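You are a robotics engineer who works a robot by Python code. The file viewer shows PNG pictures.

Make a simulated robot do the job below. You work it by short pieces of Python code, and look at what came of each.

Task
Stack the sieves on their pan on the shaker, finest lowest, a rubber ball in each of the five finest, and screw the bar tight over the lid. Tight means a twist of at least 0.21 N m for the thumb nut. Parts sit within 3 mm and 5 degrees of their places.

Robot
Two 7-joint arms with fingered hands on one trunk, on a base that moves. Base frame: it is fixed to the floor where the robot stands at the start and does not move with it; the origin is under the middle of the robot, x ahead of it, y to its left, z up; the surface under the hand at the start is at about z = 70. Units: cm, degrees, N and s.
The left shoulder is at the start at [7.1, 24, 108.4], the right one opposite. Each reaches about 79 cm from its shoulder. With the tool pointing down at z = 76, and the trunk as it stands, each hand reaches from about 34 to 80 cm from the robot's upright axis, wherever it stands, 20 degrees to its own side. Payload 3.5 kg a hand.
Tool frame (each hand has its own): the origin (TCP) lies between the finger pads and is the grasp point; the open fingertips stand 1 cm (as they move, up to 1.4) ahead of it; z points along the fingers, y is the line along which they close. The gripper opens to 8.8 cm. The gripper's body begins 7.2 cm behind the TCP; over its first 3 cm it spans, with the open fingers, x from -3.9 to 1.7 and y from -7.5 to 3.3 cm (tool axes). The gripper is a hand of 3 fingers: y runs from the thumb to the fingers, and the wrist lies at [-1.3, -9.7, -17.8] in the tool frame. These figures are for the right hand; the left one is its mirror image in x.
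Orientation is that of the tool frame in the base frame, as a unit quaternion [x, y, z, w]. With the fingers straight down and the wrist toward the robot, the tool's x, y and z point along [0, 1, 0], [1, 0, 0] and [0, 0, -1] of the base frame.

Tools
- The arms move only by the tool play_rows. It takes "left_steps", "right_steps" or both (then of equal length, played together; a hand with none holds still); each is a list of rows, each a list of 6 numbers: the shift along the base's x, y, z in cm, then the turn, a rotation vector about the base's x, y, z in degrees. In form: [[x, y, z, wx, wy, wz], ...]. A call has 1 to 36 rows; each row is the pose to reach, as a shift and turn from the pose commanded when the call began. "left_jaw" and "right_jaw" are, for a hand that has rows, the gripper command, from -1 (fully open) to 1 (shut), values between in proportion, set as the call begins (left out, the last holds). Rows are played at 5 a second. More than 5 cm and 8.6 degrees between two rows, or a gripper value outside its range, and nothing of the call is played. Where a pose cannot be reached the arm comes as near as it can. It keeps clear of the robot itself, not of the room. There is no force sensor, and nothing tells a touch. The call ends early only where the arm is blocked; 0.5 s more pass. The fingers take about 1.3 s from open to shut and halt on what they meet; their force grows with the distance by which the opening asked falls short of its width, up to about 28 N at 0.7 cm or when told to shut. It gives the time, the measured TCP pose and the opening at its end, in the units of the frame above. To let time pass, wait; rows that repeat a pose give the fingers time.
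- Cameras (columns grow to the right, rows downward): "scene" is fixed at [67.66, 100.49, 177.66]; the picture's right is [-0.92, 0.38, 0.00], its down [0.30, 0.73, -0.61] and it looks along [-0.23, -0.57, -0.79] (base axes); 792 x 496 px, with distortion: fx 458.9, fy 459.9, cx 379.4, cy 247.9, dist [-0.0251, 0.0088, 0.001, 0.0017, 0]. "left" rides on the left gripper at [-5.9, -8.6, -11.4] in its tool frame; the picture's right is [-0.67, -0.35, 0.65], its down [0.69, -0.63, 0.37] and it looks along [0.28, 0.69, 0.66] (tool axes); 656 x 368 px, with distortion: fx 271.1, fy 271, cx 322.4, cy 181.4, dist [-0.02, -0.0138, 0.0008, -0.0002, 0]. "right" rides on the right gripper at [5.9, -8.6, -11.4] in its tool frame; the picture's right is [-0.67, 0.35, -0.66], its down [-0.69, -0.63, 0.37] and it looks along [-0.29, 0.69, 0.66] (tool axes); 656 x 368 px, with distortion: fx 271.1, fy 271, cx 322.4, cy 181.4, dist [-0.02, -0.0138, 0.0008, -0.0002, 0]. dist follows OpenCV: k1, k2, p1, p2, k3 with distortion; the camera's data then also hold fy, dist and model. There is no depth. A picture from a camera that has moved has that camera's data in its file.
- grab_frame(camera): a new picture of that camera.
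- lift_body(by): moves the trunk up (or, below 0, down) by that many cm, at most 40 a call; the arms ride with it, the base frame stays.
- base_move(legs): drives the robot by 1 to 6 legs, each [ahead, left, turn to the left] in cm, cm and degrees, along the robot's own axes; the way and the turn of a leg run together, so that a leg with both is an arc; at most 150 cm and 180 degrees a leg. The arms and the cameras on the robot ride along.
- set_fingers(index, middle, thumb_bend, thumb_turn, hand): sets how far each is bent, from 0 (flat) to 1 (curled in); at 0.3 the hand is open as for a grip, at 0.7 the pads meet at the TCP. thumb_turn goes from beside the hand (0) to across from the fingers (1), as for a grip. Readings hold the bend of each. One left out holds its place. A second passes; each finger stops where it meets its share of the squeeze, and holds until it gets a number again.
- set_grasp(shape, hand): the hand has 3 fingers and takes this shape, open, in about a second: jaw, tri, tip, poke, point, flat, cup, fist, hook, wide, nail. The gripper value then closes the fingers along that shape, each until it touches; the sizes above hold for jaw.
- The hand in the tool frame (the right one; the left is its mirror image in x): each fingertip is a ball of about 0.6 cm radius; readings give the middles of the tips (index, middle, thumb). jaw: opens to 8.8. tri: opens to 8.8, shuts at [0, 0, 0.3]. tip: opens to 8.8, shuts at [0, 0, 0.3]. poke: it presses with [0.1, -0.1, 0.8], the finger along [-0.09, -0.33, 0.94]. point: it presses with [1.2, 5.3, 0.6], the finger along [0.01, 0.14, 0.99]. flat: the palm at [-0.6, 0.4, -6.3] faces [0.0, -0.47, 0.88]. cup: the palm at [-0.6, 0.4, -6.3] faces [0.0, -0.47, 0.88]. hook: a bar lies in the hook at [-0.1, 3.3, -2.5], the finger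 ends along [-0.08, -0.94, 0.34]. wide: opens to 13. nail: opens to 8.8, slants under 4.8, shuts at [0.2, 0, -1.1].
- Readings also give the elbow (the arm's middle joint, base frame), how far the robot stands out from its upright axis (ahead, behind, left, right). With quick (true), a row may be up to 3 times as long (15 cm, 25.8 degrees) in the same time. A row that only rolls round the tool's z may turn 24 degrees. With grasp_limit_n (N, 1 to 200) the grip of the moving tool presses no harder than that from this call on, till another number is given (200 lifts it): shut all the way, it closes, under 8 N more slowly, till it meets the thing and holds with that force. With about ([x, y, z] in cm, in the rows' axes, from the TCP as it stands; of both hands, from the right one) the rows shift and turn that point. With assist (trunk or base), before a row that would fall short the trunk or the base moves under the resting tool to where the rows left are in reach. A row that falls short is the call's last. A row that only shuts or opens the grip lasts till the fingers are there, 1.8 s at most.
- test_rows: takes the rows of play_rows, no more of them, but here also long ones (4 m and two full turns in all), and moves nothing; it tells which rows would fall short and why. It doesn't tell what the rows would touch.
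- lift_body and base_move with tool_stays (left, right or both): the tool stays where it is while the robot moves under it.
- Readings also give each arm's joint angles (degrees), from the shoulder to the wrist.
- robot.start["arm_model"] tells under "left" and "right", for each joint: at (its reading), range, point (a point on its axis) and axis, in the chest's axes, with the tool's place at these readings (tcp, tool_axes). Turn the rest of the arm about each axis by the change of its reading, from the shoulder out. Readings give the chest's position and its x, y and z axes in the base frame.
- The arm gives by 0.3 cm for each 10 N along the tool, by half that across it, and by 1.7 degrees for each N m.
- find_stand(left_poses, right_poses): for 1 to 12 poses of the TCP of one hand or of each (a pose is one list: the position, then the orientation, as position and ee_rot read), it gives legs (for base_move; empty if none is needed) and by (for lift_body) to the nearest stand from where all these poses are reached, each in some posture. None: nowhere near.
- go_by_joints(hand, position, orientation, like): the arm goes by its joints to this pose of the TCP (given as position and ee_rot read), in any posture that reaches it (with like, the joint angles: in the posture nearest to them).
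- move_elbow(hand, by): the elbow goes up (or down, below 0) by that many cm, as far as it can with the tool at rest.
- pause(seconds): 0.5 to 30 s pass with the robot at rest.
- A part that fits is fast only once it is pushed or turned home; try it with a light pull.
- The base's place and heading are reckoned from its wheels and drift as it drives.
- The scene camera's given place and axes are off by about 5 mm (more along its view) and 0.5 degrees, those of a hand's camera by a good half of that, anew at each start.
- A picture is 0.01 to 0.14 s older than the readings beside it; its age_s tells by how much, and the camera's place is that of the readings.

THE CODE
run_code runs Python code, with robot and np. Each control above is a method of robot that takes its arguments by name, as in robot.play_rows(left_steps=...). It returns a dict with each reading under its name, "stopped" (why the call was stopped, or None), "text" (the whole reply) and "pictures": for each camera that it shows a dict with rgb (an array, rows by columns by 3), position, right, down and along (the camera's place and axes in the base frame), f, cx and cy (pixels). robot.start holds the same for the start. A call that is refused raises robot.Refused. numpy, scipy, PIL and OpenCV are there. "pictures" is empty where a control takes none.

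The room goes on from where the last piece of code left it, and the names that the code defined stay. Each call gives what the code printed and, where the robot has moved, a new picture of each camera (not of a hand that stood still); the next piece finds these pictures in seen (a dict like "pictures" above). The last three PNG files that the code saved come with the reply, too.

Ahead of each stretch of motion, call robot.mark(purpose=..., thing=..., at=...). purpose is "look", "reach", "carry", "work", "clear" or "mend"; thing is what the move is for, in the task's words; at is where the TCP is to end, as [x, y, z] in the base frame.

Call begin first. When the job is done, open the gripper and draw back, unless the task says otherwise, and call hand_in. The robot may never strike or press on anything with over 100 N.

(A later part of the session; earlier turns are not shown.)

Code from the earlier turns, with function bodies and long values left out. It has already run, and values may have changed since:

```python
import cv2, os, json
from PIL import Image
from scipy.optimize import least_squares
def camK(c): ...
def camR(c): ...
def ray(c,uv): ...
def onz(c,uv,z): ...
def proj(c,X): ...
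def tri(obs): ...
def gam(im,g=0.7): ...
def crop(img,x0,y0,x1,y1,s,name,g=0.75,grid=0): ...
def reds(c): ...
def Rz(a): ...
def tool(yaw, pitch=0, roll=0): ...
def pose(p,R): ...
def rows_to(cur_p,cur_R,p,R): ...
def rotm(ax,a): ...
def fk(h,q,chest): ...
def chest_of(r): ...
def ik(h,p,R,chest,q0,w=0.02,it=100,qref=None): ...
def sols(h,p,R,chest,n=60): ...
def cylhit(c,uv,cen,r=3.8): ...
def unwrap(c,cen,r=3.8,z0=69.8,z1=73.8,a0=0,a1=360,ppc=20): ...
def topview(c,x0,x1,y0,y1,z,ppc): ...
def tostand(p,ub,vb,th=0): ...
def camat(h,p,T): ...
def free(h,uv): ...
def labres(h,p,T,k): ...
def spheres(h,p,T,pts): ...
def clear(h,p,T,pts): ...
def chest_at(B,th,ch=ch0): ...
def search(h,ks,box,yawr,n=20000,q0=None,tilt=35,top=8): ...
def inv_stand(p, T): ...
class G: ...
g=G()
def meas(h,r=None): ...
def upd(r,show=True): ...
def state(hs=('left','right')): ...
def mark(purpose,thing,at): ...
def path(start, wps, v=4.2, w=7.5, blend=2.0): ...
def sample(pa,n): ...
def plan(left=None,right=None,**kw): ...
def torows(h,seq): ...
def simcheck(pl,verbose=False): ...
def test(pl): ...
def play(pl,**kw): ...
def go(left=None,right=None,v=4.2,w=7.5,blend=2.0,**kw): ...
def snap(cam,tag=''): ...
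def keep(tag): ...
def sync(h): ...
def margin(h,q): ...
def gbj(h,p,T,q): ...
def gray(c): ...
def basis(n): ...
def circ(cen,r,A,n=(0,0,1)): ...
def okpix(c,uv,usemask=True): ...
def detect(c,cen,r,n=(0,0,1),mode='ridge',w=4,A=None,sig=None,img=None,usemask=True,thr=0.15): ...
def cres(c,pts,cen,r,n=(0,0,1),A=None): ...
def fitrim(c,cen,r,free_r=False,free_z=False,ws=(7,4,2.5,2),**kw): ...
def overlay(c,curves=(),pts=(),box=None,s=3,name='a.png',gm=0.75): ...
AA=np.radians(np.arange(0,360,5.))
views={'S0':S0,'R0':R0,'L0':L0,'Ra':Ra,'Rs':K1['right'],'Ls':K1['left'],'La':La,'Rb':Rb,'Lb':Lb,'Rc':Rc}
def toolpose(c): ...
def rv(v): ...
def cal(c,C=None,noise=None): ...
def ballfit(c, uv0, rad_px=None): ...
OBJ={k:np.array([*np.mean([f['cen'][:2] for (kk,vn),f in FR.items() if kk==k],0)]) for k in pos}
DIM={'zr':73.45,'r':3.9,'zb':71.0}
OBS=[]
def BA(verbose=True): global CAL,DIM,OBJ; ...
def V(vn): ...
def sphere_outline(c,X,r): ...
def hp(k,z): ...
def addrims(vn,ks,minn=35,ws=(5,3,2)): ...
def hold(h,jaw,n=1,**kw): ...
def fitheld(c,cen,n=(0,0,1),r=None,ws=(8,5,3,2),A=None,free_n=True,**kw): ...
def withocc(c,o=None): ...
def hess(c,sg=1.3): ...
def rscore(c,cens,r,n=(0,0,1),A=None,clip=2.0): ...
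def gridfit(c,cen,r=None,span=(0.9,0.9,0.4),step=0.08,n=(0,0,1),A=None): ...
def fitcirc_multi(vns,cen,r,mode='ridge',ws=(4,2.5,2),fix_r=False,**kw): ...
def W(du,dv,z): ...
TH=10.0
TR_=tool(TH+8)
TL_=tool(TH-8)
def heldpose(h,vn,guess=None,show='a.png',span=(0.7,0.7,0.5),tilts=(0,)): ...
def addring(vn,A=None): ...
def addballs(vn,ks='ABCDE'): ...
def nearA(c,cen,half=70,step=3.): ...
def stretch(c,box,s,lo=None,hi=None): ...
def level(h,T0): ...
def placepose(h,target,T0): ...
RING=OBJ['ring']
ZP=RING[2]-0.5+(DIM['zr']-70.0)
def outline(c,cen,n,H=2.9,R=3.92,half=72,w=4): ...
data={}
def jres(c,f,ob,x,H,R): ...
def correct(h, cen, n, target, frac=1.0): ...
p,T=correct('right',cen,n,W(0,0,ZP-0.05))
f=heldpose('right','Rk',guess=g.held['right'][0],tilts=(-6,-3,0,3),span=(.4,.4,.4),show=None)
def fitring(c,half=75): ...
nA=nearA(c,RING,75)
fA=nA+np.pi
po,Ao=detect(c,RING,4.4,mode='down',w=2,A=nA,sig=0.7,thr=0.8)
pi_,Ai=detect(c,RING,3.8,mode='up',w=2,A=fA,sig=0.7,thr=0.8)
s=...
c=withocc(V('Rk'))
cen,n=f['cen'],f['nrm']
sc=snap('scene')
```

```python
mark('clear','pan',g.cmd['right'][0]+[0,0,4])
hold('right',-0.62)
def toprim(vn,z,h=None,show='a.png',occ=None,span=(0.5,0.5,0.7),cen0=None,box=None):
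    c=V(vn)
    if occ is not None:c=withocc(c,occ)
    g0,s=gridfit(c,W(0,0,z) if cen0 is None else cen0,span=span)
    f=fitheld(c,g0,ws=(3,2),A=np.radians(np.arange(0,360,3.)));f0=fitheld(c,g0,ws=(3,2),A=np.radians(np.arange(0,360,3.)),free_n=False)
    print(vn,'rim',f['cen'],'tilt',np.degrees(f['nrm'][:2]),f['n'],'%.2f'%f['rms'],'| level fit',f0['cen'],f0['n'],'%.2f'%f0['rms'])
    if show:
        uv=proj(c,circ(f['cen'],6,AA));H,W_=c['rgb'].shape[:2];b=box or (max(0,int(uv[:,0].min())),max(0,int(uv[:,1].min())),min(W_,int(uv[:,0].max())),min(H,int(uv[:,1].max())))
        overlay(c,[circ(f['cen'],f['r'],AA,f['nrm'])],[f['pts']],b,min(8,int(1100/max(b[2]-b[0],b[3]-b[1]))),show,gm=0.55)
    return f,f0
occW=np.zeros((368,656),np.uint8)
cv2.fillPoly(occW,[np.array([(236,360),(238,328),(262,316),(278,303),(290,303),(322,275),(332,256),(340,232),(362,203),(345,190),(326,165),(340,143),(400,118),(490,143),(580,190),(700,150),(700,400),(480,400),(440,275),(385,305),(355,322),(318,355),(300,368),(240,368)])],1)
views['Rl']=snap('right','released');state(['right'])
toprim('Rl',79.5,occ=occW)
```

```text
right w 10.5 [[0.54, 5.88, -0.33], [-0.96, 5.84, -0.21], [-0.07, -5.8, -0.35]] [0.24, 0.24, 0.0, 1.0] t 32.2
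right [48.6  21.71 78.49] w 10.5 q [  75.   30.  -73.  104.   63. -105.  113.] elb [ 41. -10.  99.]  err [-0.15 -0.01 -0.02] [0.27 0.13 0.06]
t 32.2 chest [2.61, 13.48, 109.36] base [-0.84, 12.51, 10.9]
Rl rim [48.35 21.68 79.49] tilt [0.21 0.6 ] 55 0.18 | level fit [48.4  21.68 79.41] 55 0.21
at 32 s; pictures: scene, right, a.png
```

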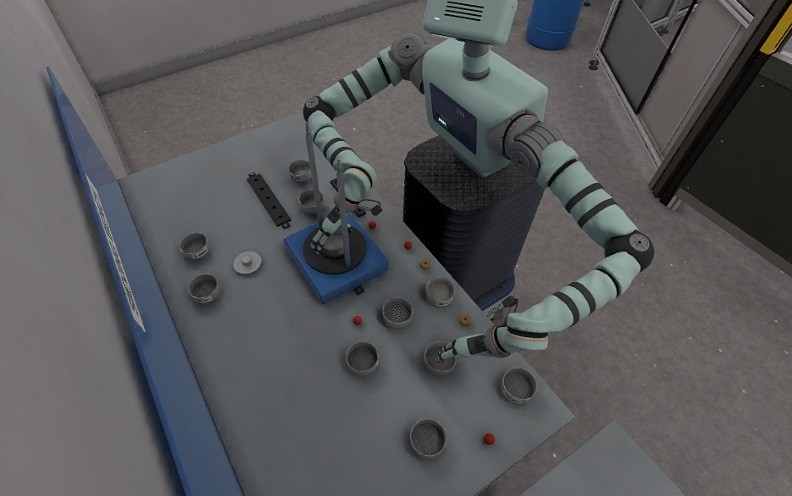

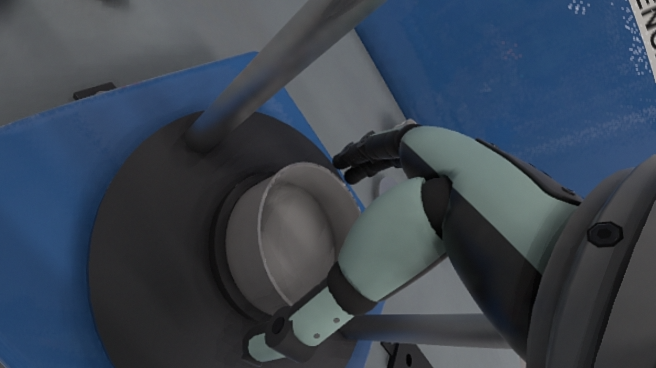

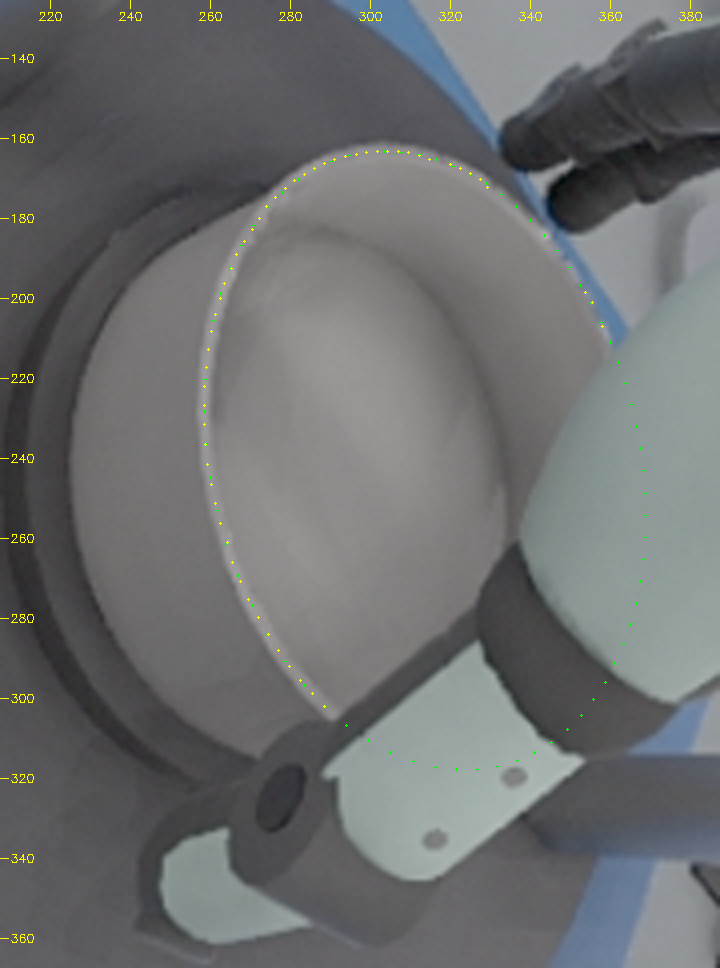

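```python
g.top=np.array([48.45,21.72,79.4])
def grasp_pose(k,T,z=None,cen=None):
    cen=hp(k,DIM['zr']) if cen is None else np.array(cen)
    return cen-T@np.array([0,-0.3,-0.95])
def pregrasp_fix(h,k,vn):
    views[vn]=snap(h,k);c=withocc(V(vn),occW)
    g0,s=gridfit(c,hp(k,DIM['zr']),span=(0.7,0.7,0.3))
    f=fitrim(c,g0,DIM['r'],free_z=True,ws=(3,2));print(k,'seen',f['cen'],f['n'],'%.2f'%f['rms'],'expected',hp(k,DIM['zr']))
    if f['n']>35 and f['rms']<0.36 and np.linalg.norm(f['cen']-hp(k,DIM['zr']))<0.5:
        OBS.append(dict(kind='rim',k=k,vn=vn,pts=f['pts'][::2],A=f['A'][::2]))
    return f
T1=tool(12);p1=grasp_pose('S1',T1)
p0=g.cmd['right'][0]
pl=plan(right=[(p0+[0,0,4.2],None,2.5),(W(-8,-1,83.5),TR_),(W(-10.5,-6,83),TR_),(W(-9.5,-12,82),TR_),(W(-5,-20,81),TR_),(p1+[0,4,7],T1),(p1+[0,0,4.5],T1,2.5)],v=3.8);simcheck(pl)
if test(pl):
    mark('reach','63 µm sieve',p1)
    play(pl);state(['right']);f=pregrasp_fix('right','S1','R_S1')
```

```text
right rows 17 post clr 2.4@6 zmin 75.7 err 0.0 margin 5 q [ 41.  98. -64. 125.  40. -41.  88.] elb [ 24. -37. 112.]
right [ 48.06 -16.3   76.92] w 10.46 q [ 40.  99. -63. 126.  40. -41.  88.] elb [ 24. -37. 112.]  err [-0.21  0.05 -0.12] [0.22 0.27 0.18]
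t 35.9 chest [2.54, 13.21, 109.27] base [-0.84, 12.51, 10.9]
S1 seen [ 47.87 -16.36  73.66] 64 0.25 expected [ 47.97 -16.41  73.49]
at 36 s; pictures: scene, right
```

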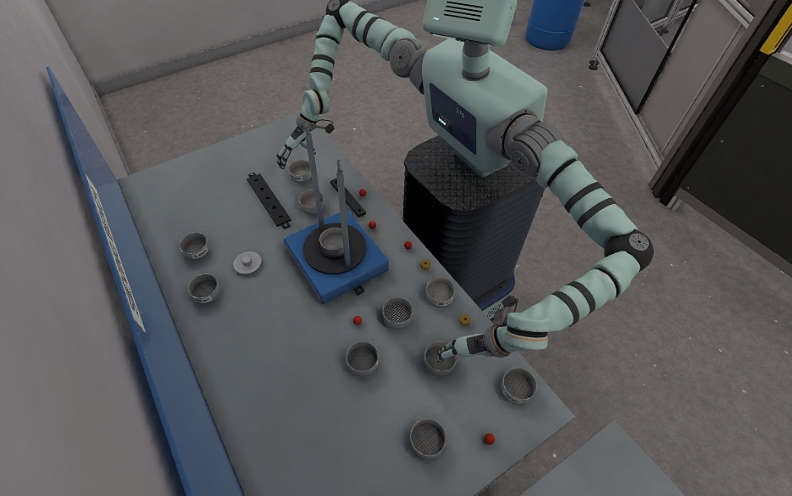

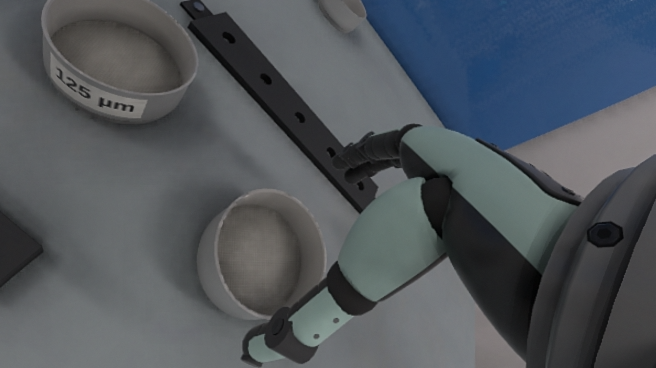

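```python
from PIL import ImageFont, ImageDraw
import glob
fonts=glob.glob('/usr/share/fonts/**/*.ttf',recursive=True)+glob.glob(os.path.dirname(np.__file__)+'/../**/*.ttf',recursive=True);print(fonts[:10])
def unw(vn,k,a,ppc=40): return gam(unwrap(V(vn),OBJ[k],r=3.96,z0=70,z1=74,a0=a-70,a1=a+70,ppc=ppc),0.6)
rows_=[np.hstack([unw('Rb','S2',-160),unw('Lb','S5',96),unw('Rc','S1',35)]),np.hstack([unw('La','S8',-82),unw('La','S7',178),unw('La','S10',-95)]),
 np.hstack([unw('S0','S3',109),unw('S0','S4',62),unw('S0','S9',29)]),np.hstack([unw('Ls','S3',109),unw('Ls','S4',62),unw('S0','S5',96)])]
Image.fromarray(np.vstack(rows_)).save('a.png')
```

```text
[]
at 36 s; pictures: a.png
```

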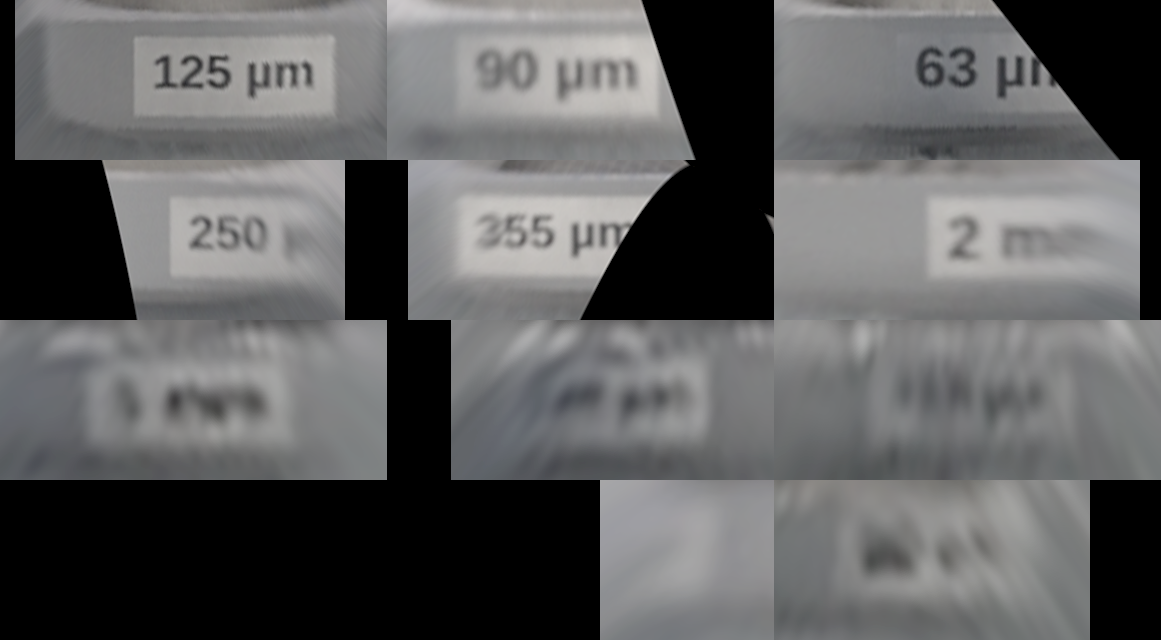

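```python
def mv(h,wps,**kw):
    pk={k:kw.pop(k) for k in ['v','w','blend'] if k in kw}
    pl=plan(**{h:wps},**pk);simcheck(pl)
    if not test(pl):raise RuntimeError('not in reach')
    if 'jaw' in kw:kw[h+'_jaw']=kw.pop('jaw')
    return play(pl,**kw)
def grip_sieve(h,k,f,T):
    cen=np.r_[0.5*(f['cen'][:2]+OBJ[k]),DIM['zr']]
    p=grasp_pose(k,T,cen=cen);go(**{h:[(p,T)]},v=2.0,blend=1.5)
    hold(h,1,grasp_limit_n=10);return p
p=grip_sieve('right','S1',f,T1)
PITCH=2.85
g.held['right']=(np.array([-0.03,-0.28,-0.85]),np.array([0,0,-1.]))
tgt=g.top+[0,0,PITCH];ph,Th=placepose('right',tgt+[0,0,2.2],TR_);zc=ph[2]+1.0
assert 7.6<g.last['right_width']<8.6
mark('carry','63 µm sieve',ph-[0,0,2.2])
mv('right',[(p+[0,0,4],None,2.2),(p+[0.5,4,8],None),(W(-4,-20,zc-2),TR_),(W(-9.8,-11.5,zc),TR_),(W(-10,-5.5,zc),TR_),(W(-7.5,-1,zc),TR_),(W(-2.5,0,zc-0.3),Th),(ph,Th,2)],v=3.6)
state(['right']);print(g.last['right_fingertips'])
def hover(h,vn,tilts=(-4,0,4)):
    views[vn]=snap(h,vn);f=heldpose(h,vn,guess=g.held[h][0],tilts=tilts,span=(.45,.45,.5),show=None);c=withocc(V(vn))
    # the rim below, by its near arc
    A=nearA(c,g.top,70,3.);pts,A_=detect(c,g.top,DIM['r'],w=4,A=A)
    s=least_squares(lambda x:np.r_[cres(c,pts,g.top+np.r_[x,0],DIM['r'],A=A_),x*3],[0,0],loss='cauchy',f_scale=0.3)
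    low=g.top+np.r_[s.x,0];good=np.abs(s.fun[:-2])<0.7
    print('below',low,'shift',s.x,good.sum(),len(pts),' held tilt',np.degrees(f['nrm'][:2]),'foot',f['cen']-3.4*f['nrm'])
    overlay(c,[circ(f['cen'],f['r'],AA,f['nrm']),circ(low,DIM['r'],AA),circ(f['cen']-3.0*f['nrm'],3.86,AA,f['nrm'])],[pts],(170,140,400,368) if h=='right' else (245,140,475,368),4,'a.png',gm=0.55)
    f['low']=low;return f
f=hover('right','H1')
```

```text
right w 8.0 [[0.54, 4.15, 0.41], [-0.86, 4.02, 0.31], [0.03, -5.15, 0.13]] [0.38, 0.38, 0.27, 0.97] t 38.7
right rows 18 post clr 2.1@17 zmin 71.8 err 0.0 margin 3 q [  78.   34.  -68.  109.   70. -106.  114.] elb [ 42. -11. 100.]
right [48.71 21.8  83.5 ] w 7.98 q [  78.   35.  -68.  110.   70. -105.  114.] elb [ 42. -11. 101.]  err [ 0.   -0.04 -0.1 ] [-0.12  0.23  0.23]
t 42.8 chest [2.65, 13.39, 109.48] base [-0.84, 12.51, 10.9]
[[0.49, 4.01, 0.32], [-0.86, 4.02, 0.31], [-0.13, -4.9, 0.14]]
held H1 tool [ 0.18 -0.4  -0.98] tilt(deg, tool x,y) [-2.81  1.5 ] world [48.3  21.82 84.58] n 46 rms 0.30
below [48.54 21.74 79.4 ] shift [0.09 0.02] 38 40  held tilt [ 2.53 -2.14] foot [48.15 21.95 81.19]
at 43 s; pictures: scene, right, a.png
```

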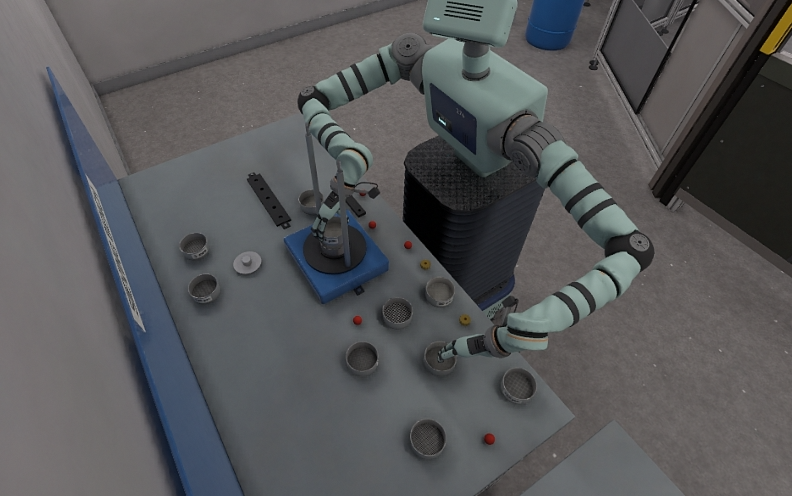

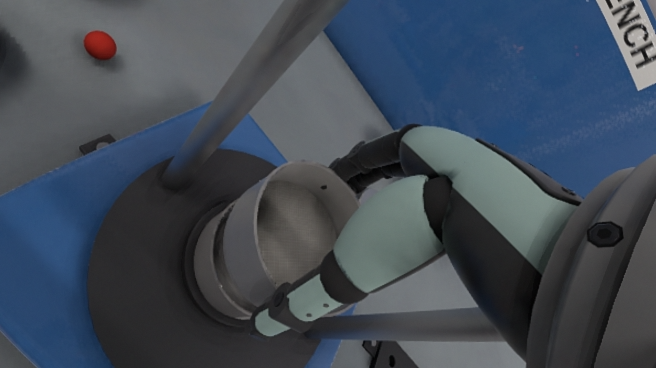

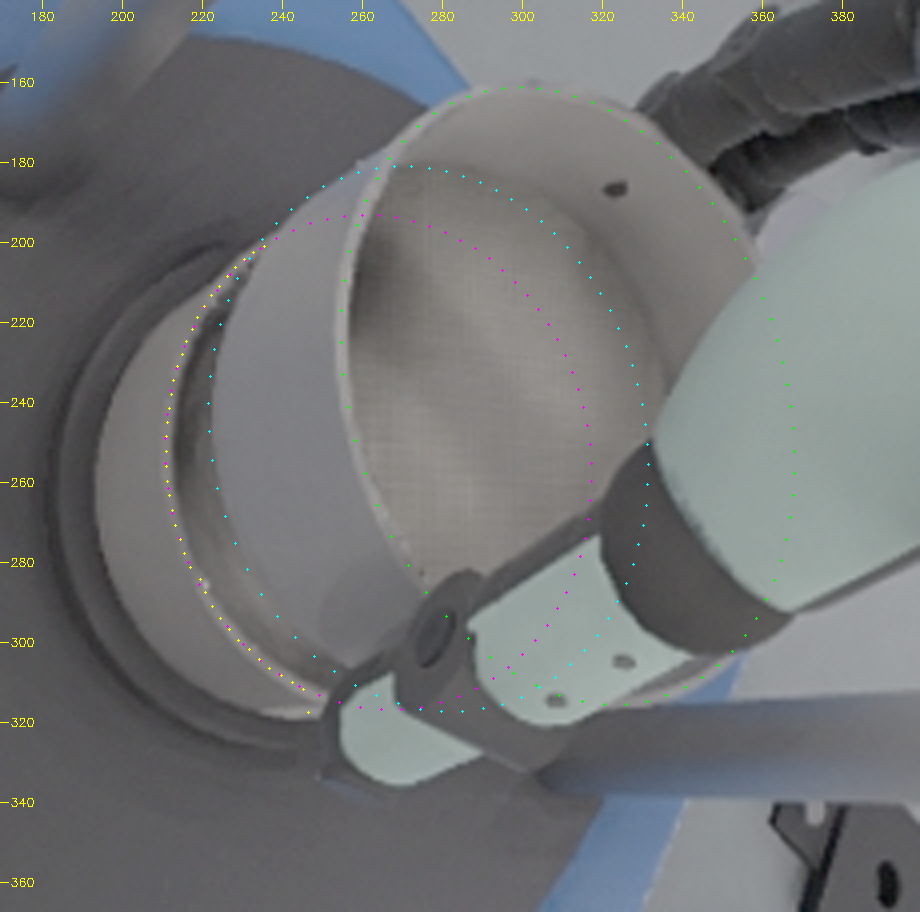

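```python
def joint(h,vn,f,H=2.9,R=3.87):
    c=withocc(V(vn));ob=outline(c,f['cen'],f['nrm'],H,R,half=62,w=3);nr=len(f['pts'])
    def res(x):
        e=jres(c,f,ob,x,H,R)[0];e[nr:]*=0.5;return e
    s=least_squares(res,np.zeros(5),loss='cauchy',f_scale=0.3);e,cen,n=jres(c,f,ob,s.x,H,R)
    print('joint',cen,np.degrees(n[:2]),'foot',cen-3.4*n,'res %.2f %.2f'%(np.median(np.abs(e[:nr])),np.median(np.abs(e[nr:])) if len(e)>nr else -1),len(e)-nr)
    return cen,n
cen,n=joint('right','H1',f)
def setdown(h,cen,n,low,dz=0.1,frac=1.0,pitch=None):
    tgt=np.r_[low[:2],g.top[2]+(pitch or PITCH)+dz];p,T=correct(h,cen,n,tgt,frac)
    go(**{h:[(p+[0,0,1.2],T,0.6),(p,T,0.5)]},w=2.5,blend=1);state([h]);return p,T
low=0.5*(f['low']+g.top)
p,T=setdown('right',cen,n,low)
views['D1']=snap('right','down');f=heldpose('right','D1',guess=g.held['right'][0],tilts=(-4,0,4),span=(.4,.4,.4));print(np.degrees(f['nrm'][:2]),g.last['right_fingertips'])
```

```text
joint [48.31 21.82 84.59] [ 2.26 -1.72] foot [48.18 21.92 81.19] res 0.22 0.55 28
right [48.85 21.72 81.51] w 7.69 q [  76.   33.  -71.  108.   65. -105.  114.] elb [ 41. -11. 100.]  err [-0.08  0.    0.13] [0.14 0.29 0.23]
t 44.2 chest [2.64, 13.4, 109.48] base [-0.84, 12.51, 10.9]
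held D1 tool [ 0.19 -0.42 -0.92] tilt(deg, tool x,y) [-3.63  1.25] world [48.4  21.79 82.35] n 52 rms 0.28
[ 0.35 -1.53] [[0.46, 3.98, 0.39], [-0.96, 3.98, 0.35], [-0.02, -5.07, 0.05]]
at 44 s; pictures: scene, right, a.png
```

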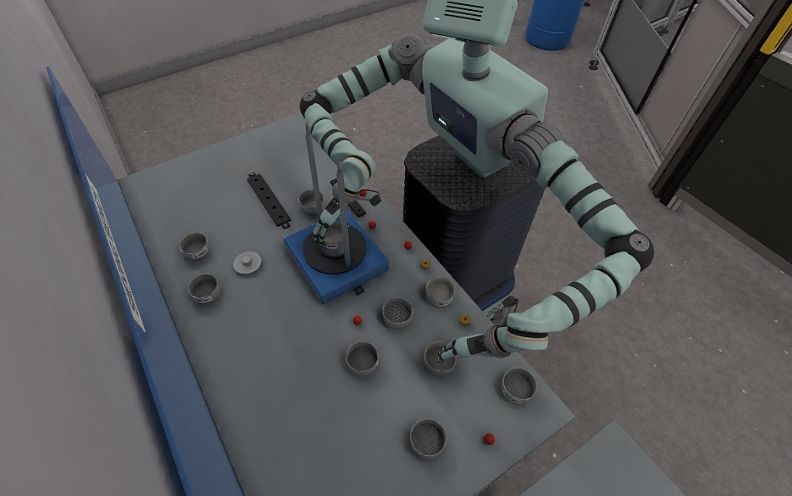

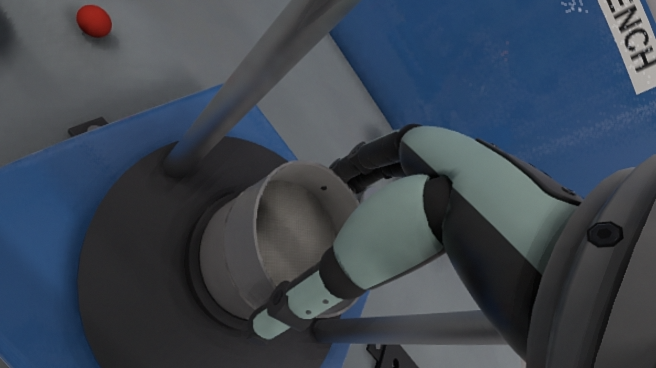

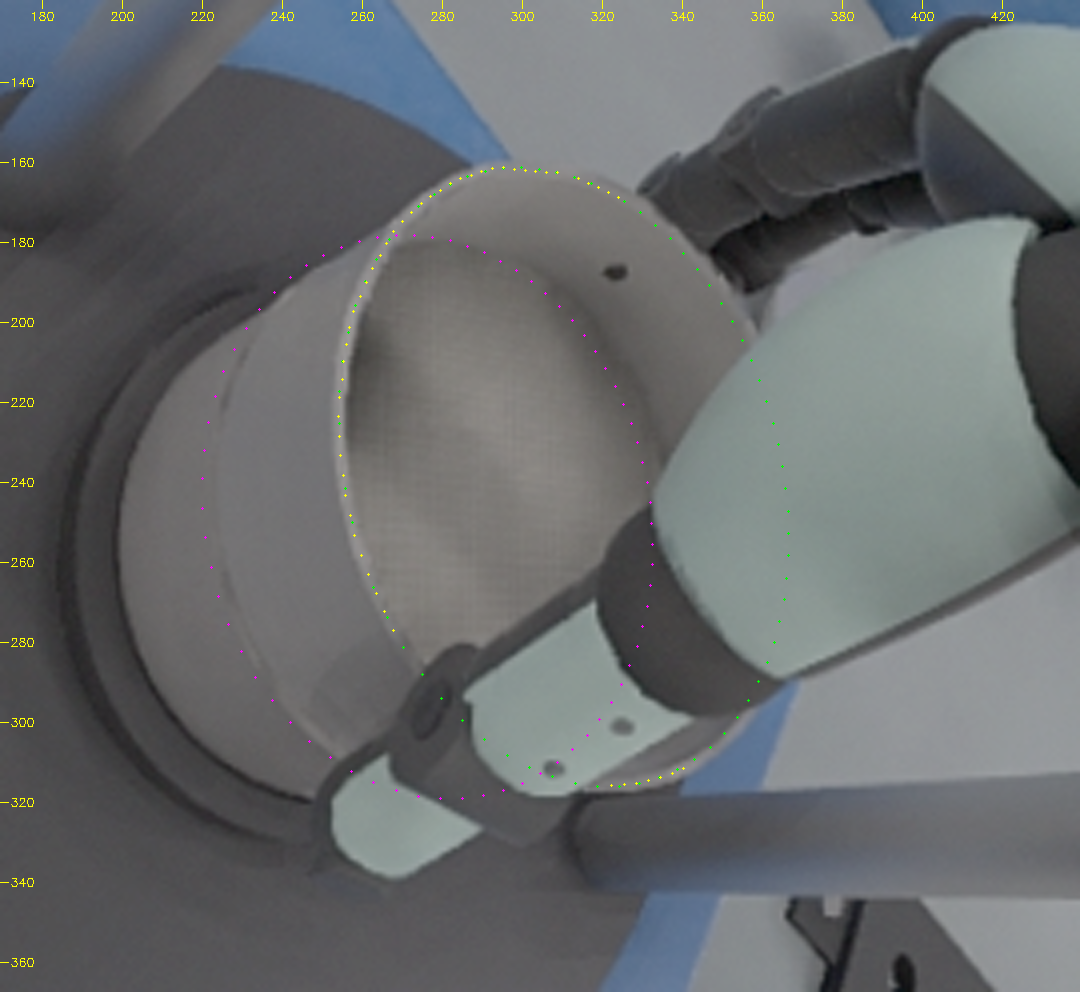

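```python
def release(h,vn,thing,pitch=None):
    mark('clear',thing,g.cmd[h][0]+[0,0,4]);hold(h,-0.62)
    views[vn]=snap(h,vn);f,f0=toprim(vn,g.top[2]+(pitch or PITCH),occ=occW,span=(0.45,0.45,0.6));print('step',f0['cen']-g.top)
    return f,f0
f,f0=release('right','E1','63 µm sieve')
```

```text
right w 10.57 [[0.53, 5.85, -0.35], [-0.85, 5.85, -0.12], [0.04, -5.89, -0.3]] [0.25, 0.25, 0.0, 1.0] t 45.8
E1 rim [48.47 21.86 82.24] tilt [ 1.24 -0.12] 56 0.25 | level fit [48.63 21.82 82.05] 46 0.18
step [0.18 0.1  2.65]
at 46 s; pictures: scene, right, a.png
```

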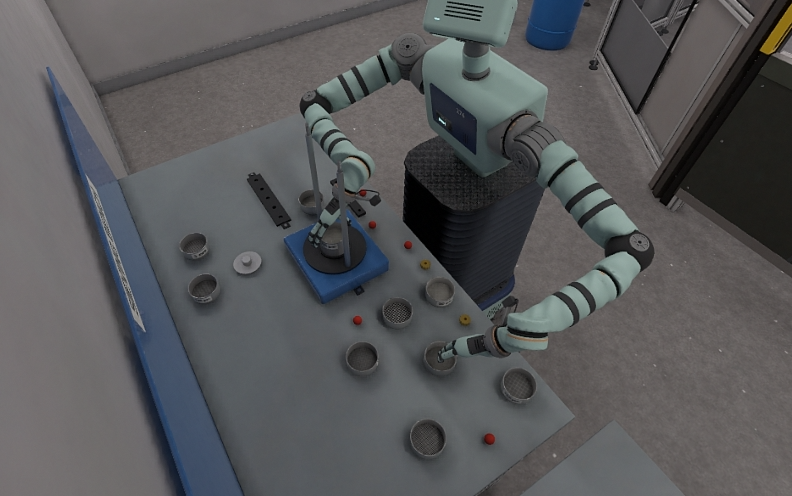

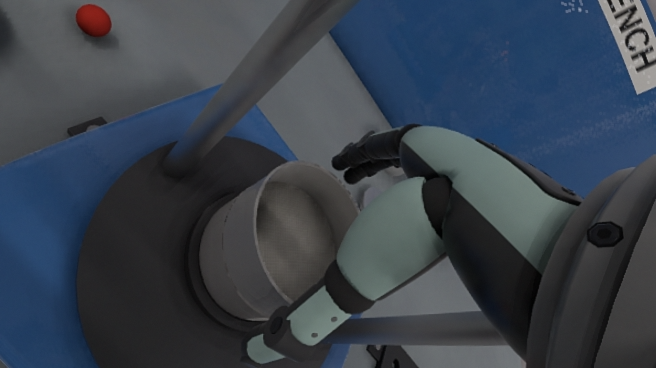

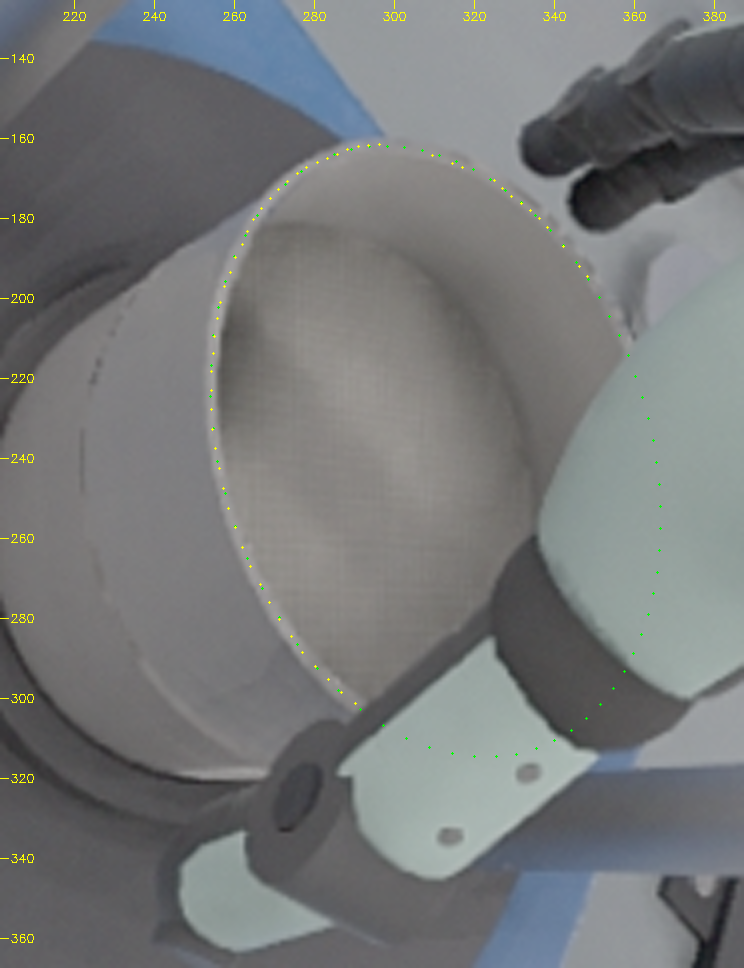

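```python
g.top=np.array([48.5,21.78,82.2])
TA=tool(TH+62);BOFF=np.array([-0.12,0,0.3])
def ballpose(h,k,T,xy=None):
    o=BOFF*[1 if h=='right' else -1,1,1];cen=np.r_[OBJ[k] if xy is None else xy,DIM['zb']+0.03]
    return cen-T@o
pa=ballpose('right','A',TA);p0=g.cmd['right'][0]
mark('reach','rubber ball',pa)
mv('right',[(p0+[0,0,4],None,2.5),(W(-8,-0.5,86),TR_),(W(-12.5,-2,84.5),tool(TH+28)),(pa+[0,0,7],TA,2.5)],v=3.6);state(['right'])
def seeball(h,vn,k):
    views[vn]=snap(h,k);c=V(vn);best=None
    for ce,a in reds(c):
        X=onz(c,ce,DIM['zb'])
        if np.linalg.norm(X[:2]-OBJ[k])<2:
            uv,ang=ballfit(c,ce);X=onz(c,uv,DIM['zb']);print(k,'seen',X,'expected',OBJ[k],'rad %.2f'%(np.sin(ang)*np.linalg.norm(X-c['position'])));best=X
            if np.linalg.norm(X[:2]-OBJ[k])<0.35:OBS.append(dict(kind='ball',k=k,vn=vn,uv=uv))
    return best
X=seeball('right','R_A','A')
```

```text
right rows 14 post clr 2.4@0 zmin 77.1 err 0.0 margin 6 q [ 62.  54. -74. 136.  56. -68.  58.] elb [ 37. -23.  99.]
right [34.05 14.63 78.37] w 10.53 q [ 64.  55. -75. 136.  56. -67.  59.] elb [ 37. -23.  99.]  err [ 0.08  0.09 -0.05] [0.   0.   0.17]
t 49.1 chest [2.62, 13.37, 109.28] base [-0.84, 12.51, 10.9]
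A seen [33.98 14.4  71.09] expected [34.08 14.51] rad 1.17
at 49 s; pictures: scene, right
```

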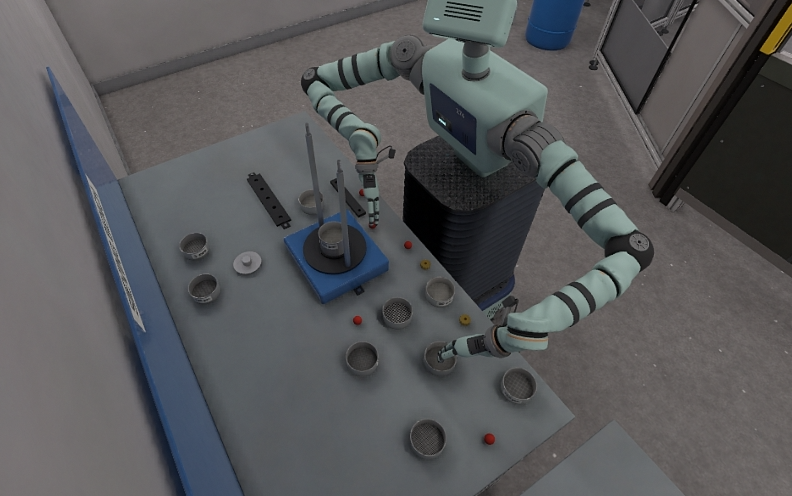

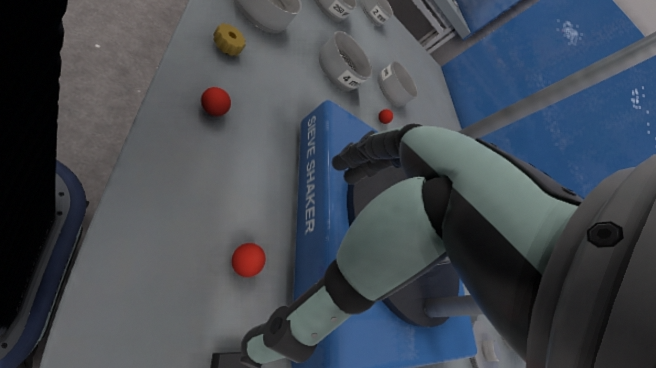

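```python
addballs('R_A','CD');addrims('R_A',['S6','S7']);BA()
def grip_ball(h,k,T,X):
    p=ballpose(h,k,T,0.5*(X[:2]+OBJ[k]))
    go(**{h:[(p+[0,0,3.5],T,1.5),(p,T,1.3)],h+'_jaw':0.25},blend=1.5);print(g.last[h+'_width'],g.last[h+'_fingertips'])
    hold(h,1,grasp_limit_n=6);state([h]);return p
X=onz(V('R_A'),[o for o in OBS if o['vn']=='R_A' and o['k']=='A'][0]['uv'],DIM['zb'])
pa=grip_ball('right','A',TA,X)
```

```text
C R_A [27.11 25.85 71.09] rad 1.164135503838414
D R_A [50.19 44.04 71.09] rad 1.1210740079557058
R_A S6 [39.59 46.17 73.66] 81 0.26
R_A S7 [51.96 53.36 74.18] 83 0.26
left [-0.13  0.35 -0.06  0.2   0.19  0.09] +- [0.1  0.1  0.13 0.09 0.09 0.11]
right [-0.18  0.19  0.3  -0.28  0.02  0.04] +- [0.08 0.07 0.13 0.07 0.08 0.09]
scene [ 0.15  0.01  0.4  -0.01  0.15 -0.08] +- [0.26 0.2  0.24 0.1  0.1  0.08]
pre [ 0.02 -0.1  -0.08] +- [0.08 0.1  0.09]
{'zr': (73.604, 0.139), 'r': (3.882, 0.007), 'zb': (71.19, 0.146), 'rr': (4.084, 0.014)}
{'S0': 0.33, 'R0': 0.38, 'L0': 0.41, 'Ra': 0.55, 'Rs': 0.33, 'Ls': 0.34, 'La': 0.43, 'Rb': 0.42, 'Lb': 0.27, 'Rp': 0.45, 'Ri': 0.34, 'R_S1': 0.36, 'R_A': 0.42}
S1 [ 47.97 -16.52]; S2 [48.72 -1.32]; pan [73.04 -8.7 ]; S3 [86.1   2.67]; S4 [85.8  18.86]; S5 [26.46 44.54]; S6 [39.87 46.15]; S7 [53.09 54.59]; S8 [35.33 61.92]; S9 [21.3  75.19]; S10 [46.62 77.81]; A [34.14 14.37]; B [31.86  0.28]; C [27.32 25.78]; D [50.24 43.61]; E [33.63 82.95]; ring [48.59 21.63 76.39]
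4.82 [[0.43, 2.91, 0.32], [-0.86, 2.88, 0.28], [-0.01, -3.16, 0.3]]
right w 1.84 [[0.49, 1.31, 0.32], [-0.95, 1.36, 0.35], [0.01, -1.6, 0.2]] [0.64, 0.63, 0.6, 1.0] t 52.6
right [33.94 14.64 71.42] w 1.84 q [ 55.  51. -78. 128.  45. -60.  53.] elb [ 35. -24.  95.]  err [-0.08  0.23 -0.1 ] [-0.21  0.15  0.05]
t 52.6 chest [2.62, 13.36, 109.28] base [-0.84, 12.51, 10.9]
at 53 s; pictures: scene, right
```

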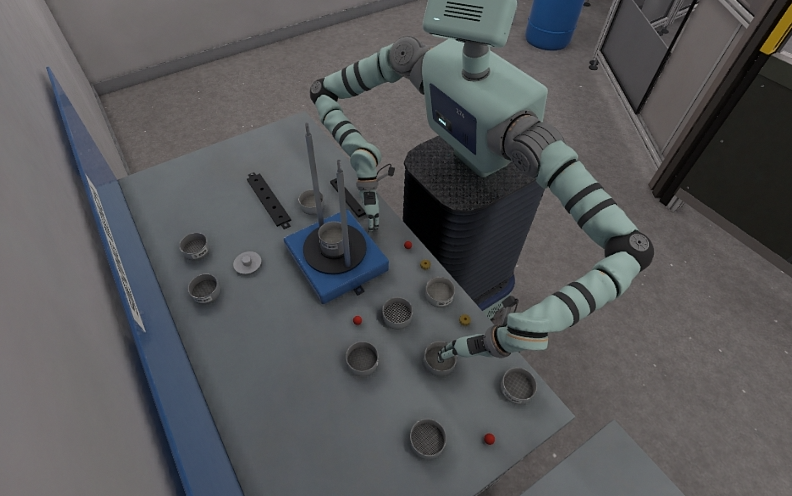

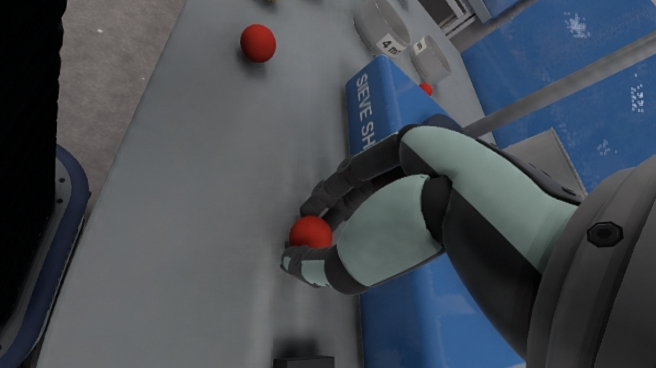

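```python
d=OBJ['ring']-RING;g.top=g.top+d;RING=OBJ['ring'].copy();SH=np.array([RING[0],RING[1],0]);print(g.top)
def ballinhand(h,vn):
    views[vn]=snap(h,vn);c=V(vn);p,T=c['tp'];u0=proj(c,p+T@np.array([0,-0.1,0.3]))
    cand=[(np.linalg.norm(ce-u0),ce,a) for ce,a in reds(c)];cand.sort(key=lambda t:t[0])
    print('ball px',cand[0][1],cand[0][2],'expected',u0);return cand[0]
zt=g.top[2];pb=np.r_[g.top[:2],zt-1.1]
mark('carry','rubber ball',pb)
mv('right',[(pa+[0,0,6],None,2.5),(W(-13,-2.5,zt+2),tool(TH+35)),(W(-7.5,-0.5,zt+4.5),TR_),(pb+[0,0,5],TR_),(pb,TR_,1.5)],v=3.6);state(['right']);print(g.last['right_fingertips'])
ballinhand('right','B1')
```

```text
[48.56 21.64 82.3 ]
right rows 17 post clr 2.0@16 zmin 70.8 err 0.0 margin 6 q [  74.   33.  -68.  108.   65. -104.  113.] elb [ 41. -11.  99.]
right [48.6  21.78 81.16] w 1.66 q [  75.   34.  -69.  109.   66. -103.  113.] elb [ 41. -11.  99.]  err [ 0.04  0.14 -0.04] [ 0.02  0.41 -0.02]
t 56.3 chest [2.55, 13.48, 109.43] base [-0.84, 12.51, 10.9]
[[0.53, 1.18, 0.44], [-0.98, 1.28, 0.25], [0.12, -1.77, 0.18]]
ball px [312.48 233.01] 1013 expected [307.21 234.  ]
at 56 s; pictures: scene, right
```

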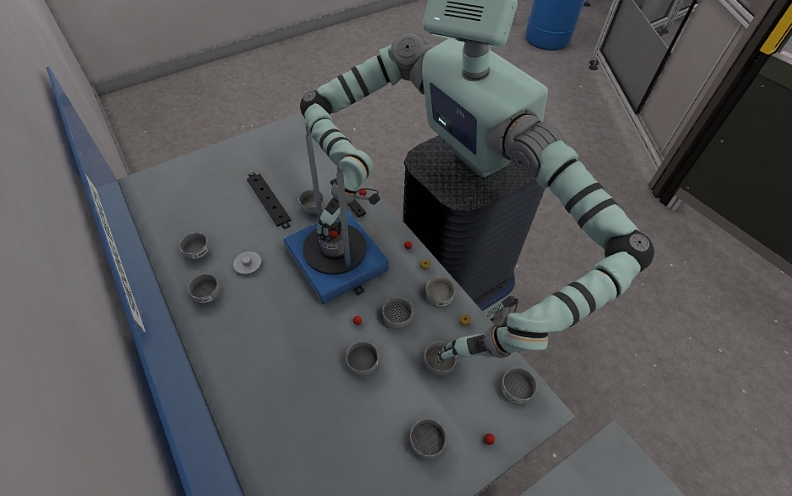

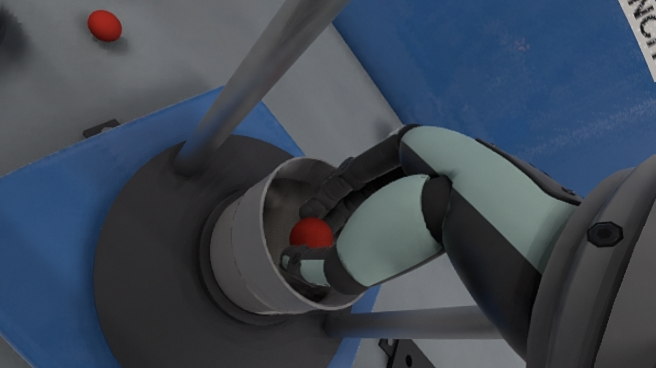

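```python
mark('clear','rubber ball',pb+[0,0,5]);hold('right',0.46)
mv('right',[(pb+[0,0,5],None,2.2),(W(-8,-1,zt+4),TR_),(W(-10.5,-6.5,zt+2),TR_)],v=3.6)
views['B1b']=snap('right','ball in');print(reds(V('B1b')))
T2=tool(TH+8);p2=grasp_pose('S2',T2)
T5=tool(-42);p5=grasp_pose('S5',T5)
mark('reach','90 µm sieve',p5)
r=upd(robot.set_grasp(shape='wide',hand='left'))
pl=plan(right=[(W(-9.5,-12,zt+0.5),TR_),(W(-5,-20,80),T2),(p2+[0,0,4.5],T2,2.5)],left=[(p5+[2,6,7],tool(-32,1,-4)),(p5+[0,0,4.5],T5,2.5)],v=3.6);simcheck(pl)
if test(pl):
    play(pl,left_jaw=-0.62,right_jaw=-0.62);state()
    f2=pregrasp_fix('right','S2','R_S2');f5=pregrasp_fix('left','S5','L_S5')
```

```text
right w 3.02 [[0.48, 2.38, 0.42], [-0.85, 2.06, 0.36], [-0.14, -2.08, 0.22]] [0.53, 0.57, 0.57, 1.0] t 58.2
right rows 9 post clr 2.0@0 zmin 80.4 err 0.0 margin 6 q [  73.   47.  -72.  138.   75. -120.  134.] elb [ 40. -18. 101.]
[(array([301.4 , 106.39]), np.int32(443))]
left rows 10 post clr 17.9@9 zmin 75.9 err 0.0 margin 8 q [ -5.  72.  -8. 136.  82. -57.   4.] elb [-5. 65. 99.]
right rows 10 post clr 2.5@1 zmin 75.9 err 0.0 margin 4 q [ 55.  74. -67. 127.  50. -70.  94.] elb [ 32. -32. 104.]
left [26.4  44.58 77.07] w 10.44 q [ -7.  71.  -7. 137.  81. -57.   4.] elb [-5. 65. 99.]  err [-0.28  0.24 -0.08] [ 0.05 -0.1   0.31]
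right [49.14 -1.25 77.17] w 10.6 q [ 55.  75. -67. 127.  50. -70.  94.] elb [ 32. -32. 104.]  err [ 0.14 -0.02  0.02] [0.04 0.25 0.14]
t 63.8 chest [2.49, 13.23, 109.3] base [-0.84, 12.51, 10.9]
S2 seen [48.67 -1.27 73.71] 66 0.16 expected [48.72 -1.32 73.6 ]
S5 seen [26.49 44.5  73.59] 66 0.25 expected [26.46 44.54 73.6 ]
at 64 s; pictures: scene, right, left
```

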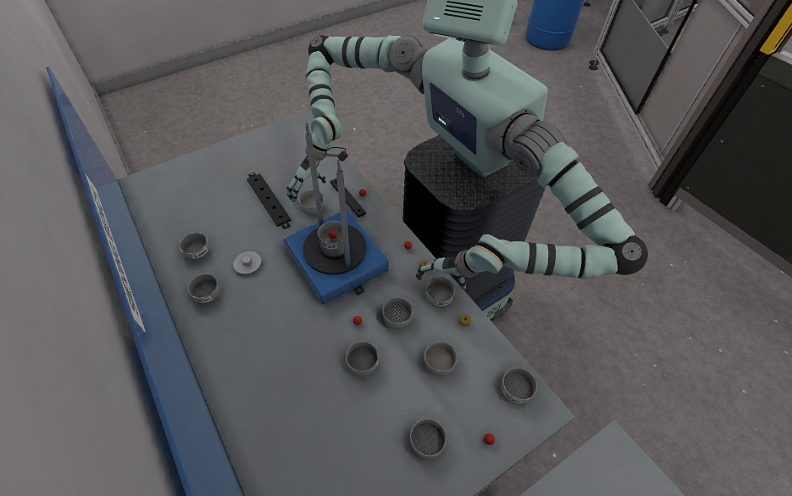

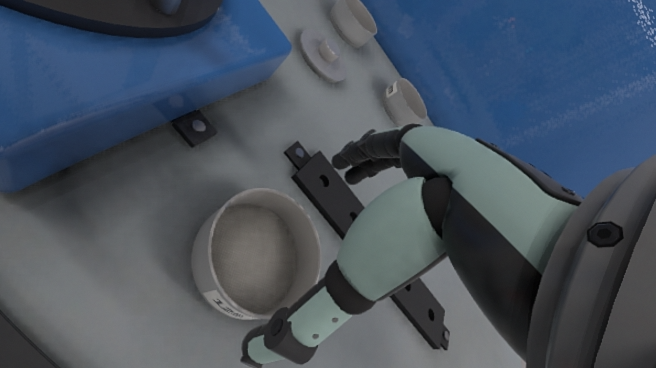

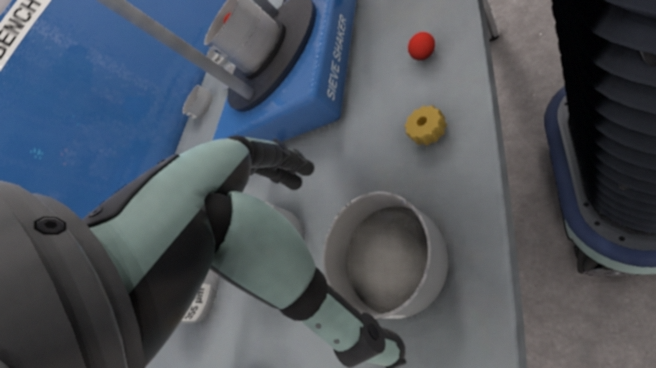

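```python
PITCH=2.82
addballs('L_S5','C')
p=grip_sieve('left','S5',f5,T5)
assert 7.6<g.last['left_width']<8.6
g.held['left']=(np.array([0.0,-0.35,-0.9]),np.array([0,0,-1.]))
tgt=g.top+[0,0,PITCH];ph,Th=placepose('left',tgt+[0,0,2.2],TL_);zc=ph[2]+1.0
mark('carry','90 µm sieve',ph-[0,0,2.2])
wp=[(p+[0,0,3.5],None,2.2),(p+[4,-3,8],tool(-34)),(W(-11,15,zc-3),tool(-15)),(W(-10.3,6.5,zc),TL_),(W(-7.5,1,zc),TL_),(W(-2.5,0,zc-0.3),Th),(ph,Th,2)]
pl=plan(left=wp,v=3.6);simcheck(pl,True);print(test(pl))
```

```text
C L_S5 [27.37 25.77 71.19] rad 1.1267102810210214
left w 8.24 [[-0.46, 4.69, 0.31], [0.9, 4.03, 0.3], [0.04, -5.23, 0.08]] [0.32, 0.39, 0.3, 0.97] t 66.5
[26.7 44.3 73.2] [ -5.  66. -13. 131.  77. -56.  -1.] [-5. 64. 96.] [17.9 71.9] 0.0
[26.8 44.3 74.8] [ -5.  68. -11. 133.  79. -56.   1.] [-5. 64. 97.] [17.8 73.5] 0.0
[27.8 43.5 77.2] [ -2.  70. -10. 136.  79. -60.  10.] [-4. 65. 97.] [16.5 75.9] 0.0
[29.7 41.9 79.5] [  6.  69. -13. 139.  77. -67.  24.] [-1. 65. 97.] [14.  78.2] 0.0
[31.7 39.7 81.5] [ 16.  66. -18. 141.  73. -77.  41.] [ 3. 65. 95.] [11.2 80.2] 0.0
[33.5 37.1 83. ] [ 26.  61. -25. 143.  71. -89.  60.] [ 7. 63. 94.] [ 8.3 81.7] 0.0
[35.  34.2 84.4] [  36.   54.  -32.  143.   71. -104.   78.] [12. 61. 93.] [ 5.7 83.1] 0.2
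[36.1 30.9 85.7] [  46.   47.  -40.  142.   75. -121.   99.] [17. 58. 92.] [ 3.6 84.4] 0.0
[37.1 27.7 86.8] [  55.   40.  -47.  140.   81. -135.  119.] [22. 55. 93.] [ 2.7 85.5] 0.0
[38.6 24.6 87.4] [  61.   34.  -51.  134.   85. -142.  129.] [25. 52. 94.] [ 3.  86.1] 0.0
[41.  22.2 87.4] [  64.   29.  -52.  127.   83. -140.  127.] [27. 49. 94.] [ 4.2 86.1] 0.0
[44.  21.3 87.2] [  64.   26.  -50.  120.   77. -135.  118.] [27. 48. 94.] [ 4.  85.9] 0.0
[47.  21.4 86.9] [  65.   25.  -48.  113.   72. -128.  110.] [28. 47. 94.] [ 3.2 85.6] 0.0
[48.5 21.6 86.5] [  65.   25.  -48.  110.   70. -124.  106.] [28. 47. 94.] [ 2.4 85.2] 0.0
[48.9 21.7 86.4] [  65.   24.  -48.  109.   69. -123.  105.] [28. 47. 94.] [ 2.2 85.1] 0.0
left rows 15 post clr 2.2@14 zmin 71.9 err 0.2 margin 1 q [  65.   24.  -48.  109.   69. -123.  105.] elb [28. 47. 94.]
True
at 67 s; pictures: scene, left
```

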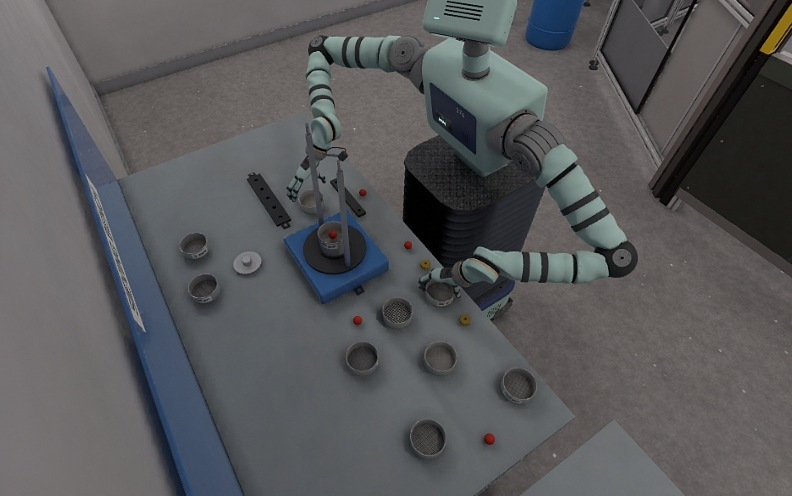

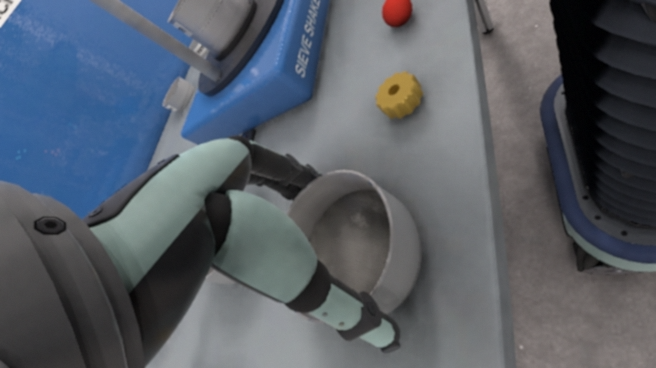

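```python
wp=[(p+[0,0,3.3],None,2.2),(p+[6,-1.5,6.3],tool(-34)),(W(-9,17.5,80.5),tool(-18)),(W(-10.3,9,83.5),tool(-2)),(W(-9.5,3.5,zc-0.5),TL_),(W(-6,0.3,zc),TL_),(W(-2.5,0,zc-0.3),Th),(ph,Th,2)]
mv('left',wp,v=3.6);state(['left']);print(g.last['left_fingertips'])
f=hover('left','H2');cen,n=joint('left','H2',f)
```

```text
left rows 16 post clr 2.2@15 zmin 71.9 err 0.0 margin 6 q [  61.   20.  -43.  109.   66. -127.  101.] elb [27. 45. 92.]
left [48.97 21.72 86.23] w 7.58 q [  64.   23.  -46.  110.   69. -125.  104.] elb [28. 47. 93.]  err [ 0.06  0.06 -0.19] [ 0.08  0.08 -0.14]
t 70.5 chest [2.78, 13.29, 109.28] base [-0.84, 12.51, 10.9]
[[-0.44, 4.21, 0.4], [1.0, 4.07, 0.27], [0.05, -4.71, 0.13]]
held H2 tool [ 0.16 -0.18 -0.98] tilt(deg, tool x,y) [-2.25 -1.42] world [48.79 21.91 87.3 ] n 51 rms 0.29
below [48.71 21.62 82.3 ] shift [ 0.15 -0.03] 38 39  held tilt [-1.21 -2.35] foot [48.86 22.05 83.91]
joint [48.78 21.91 87.29] [-1.09 -1.73] foot [48.84 22.01 83.89] res 0.15 1.56 1
at 71 s; pictures: scene, left, a.png
```

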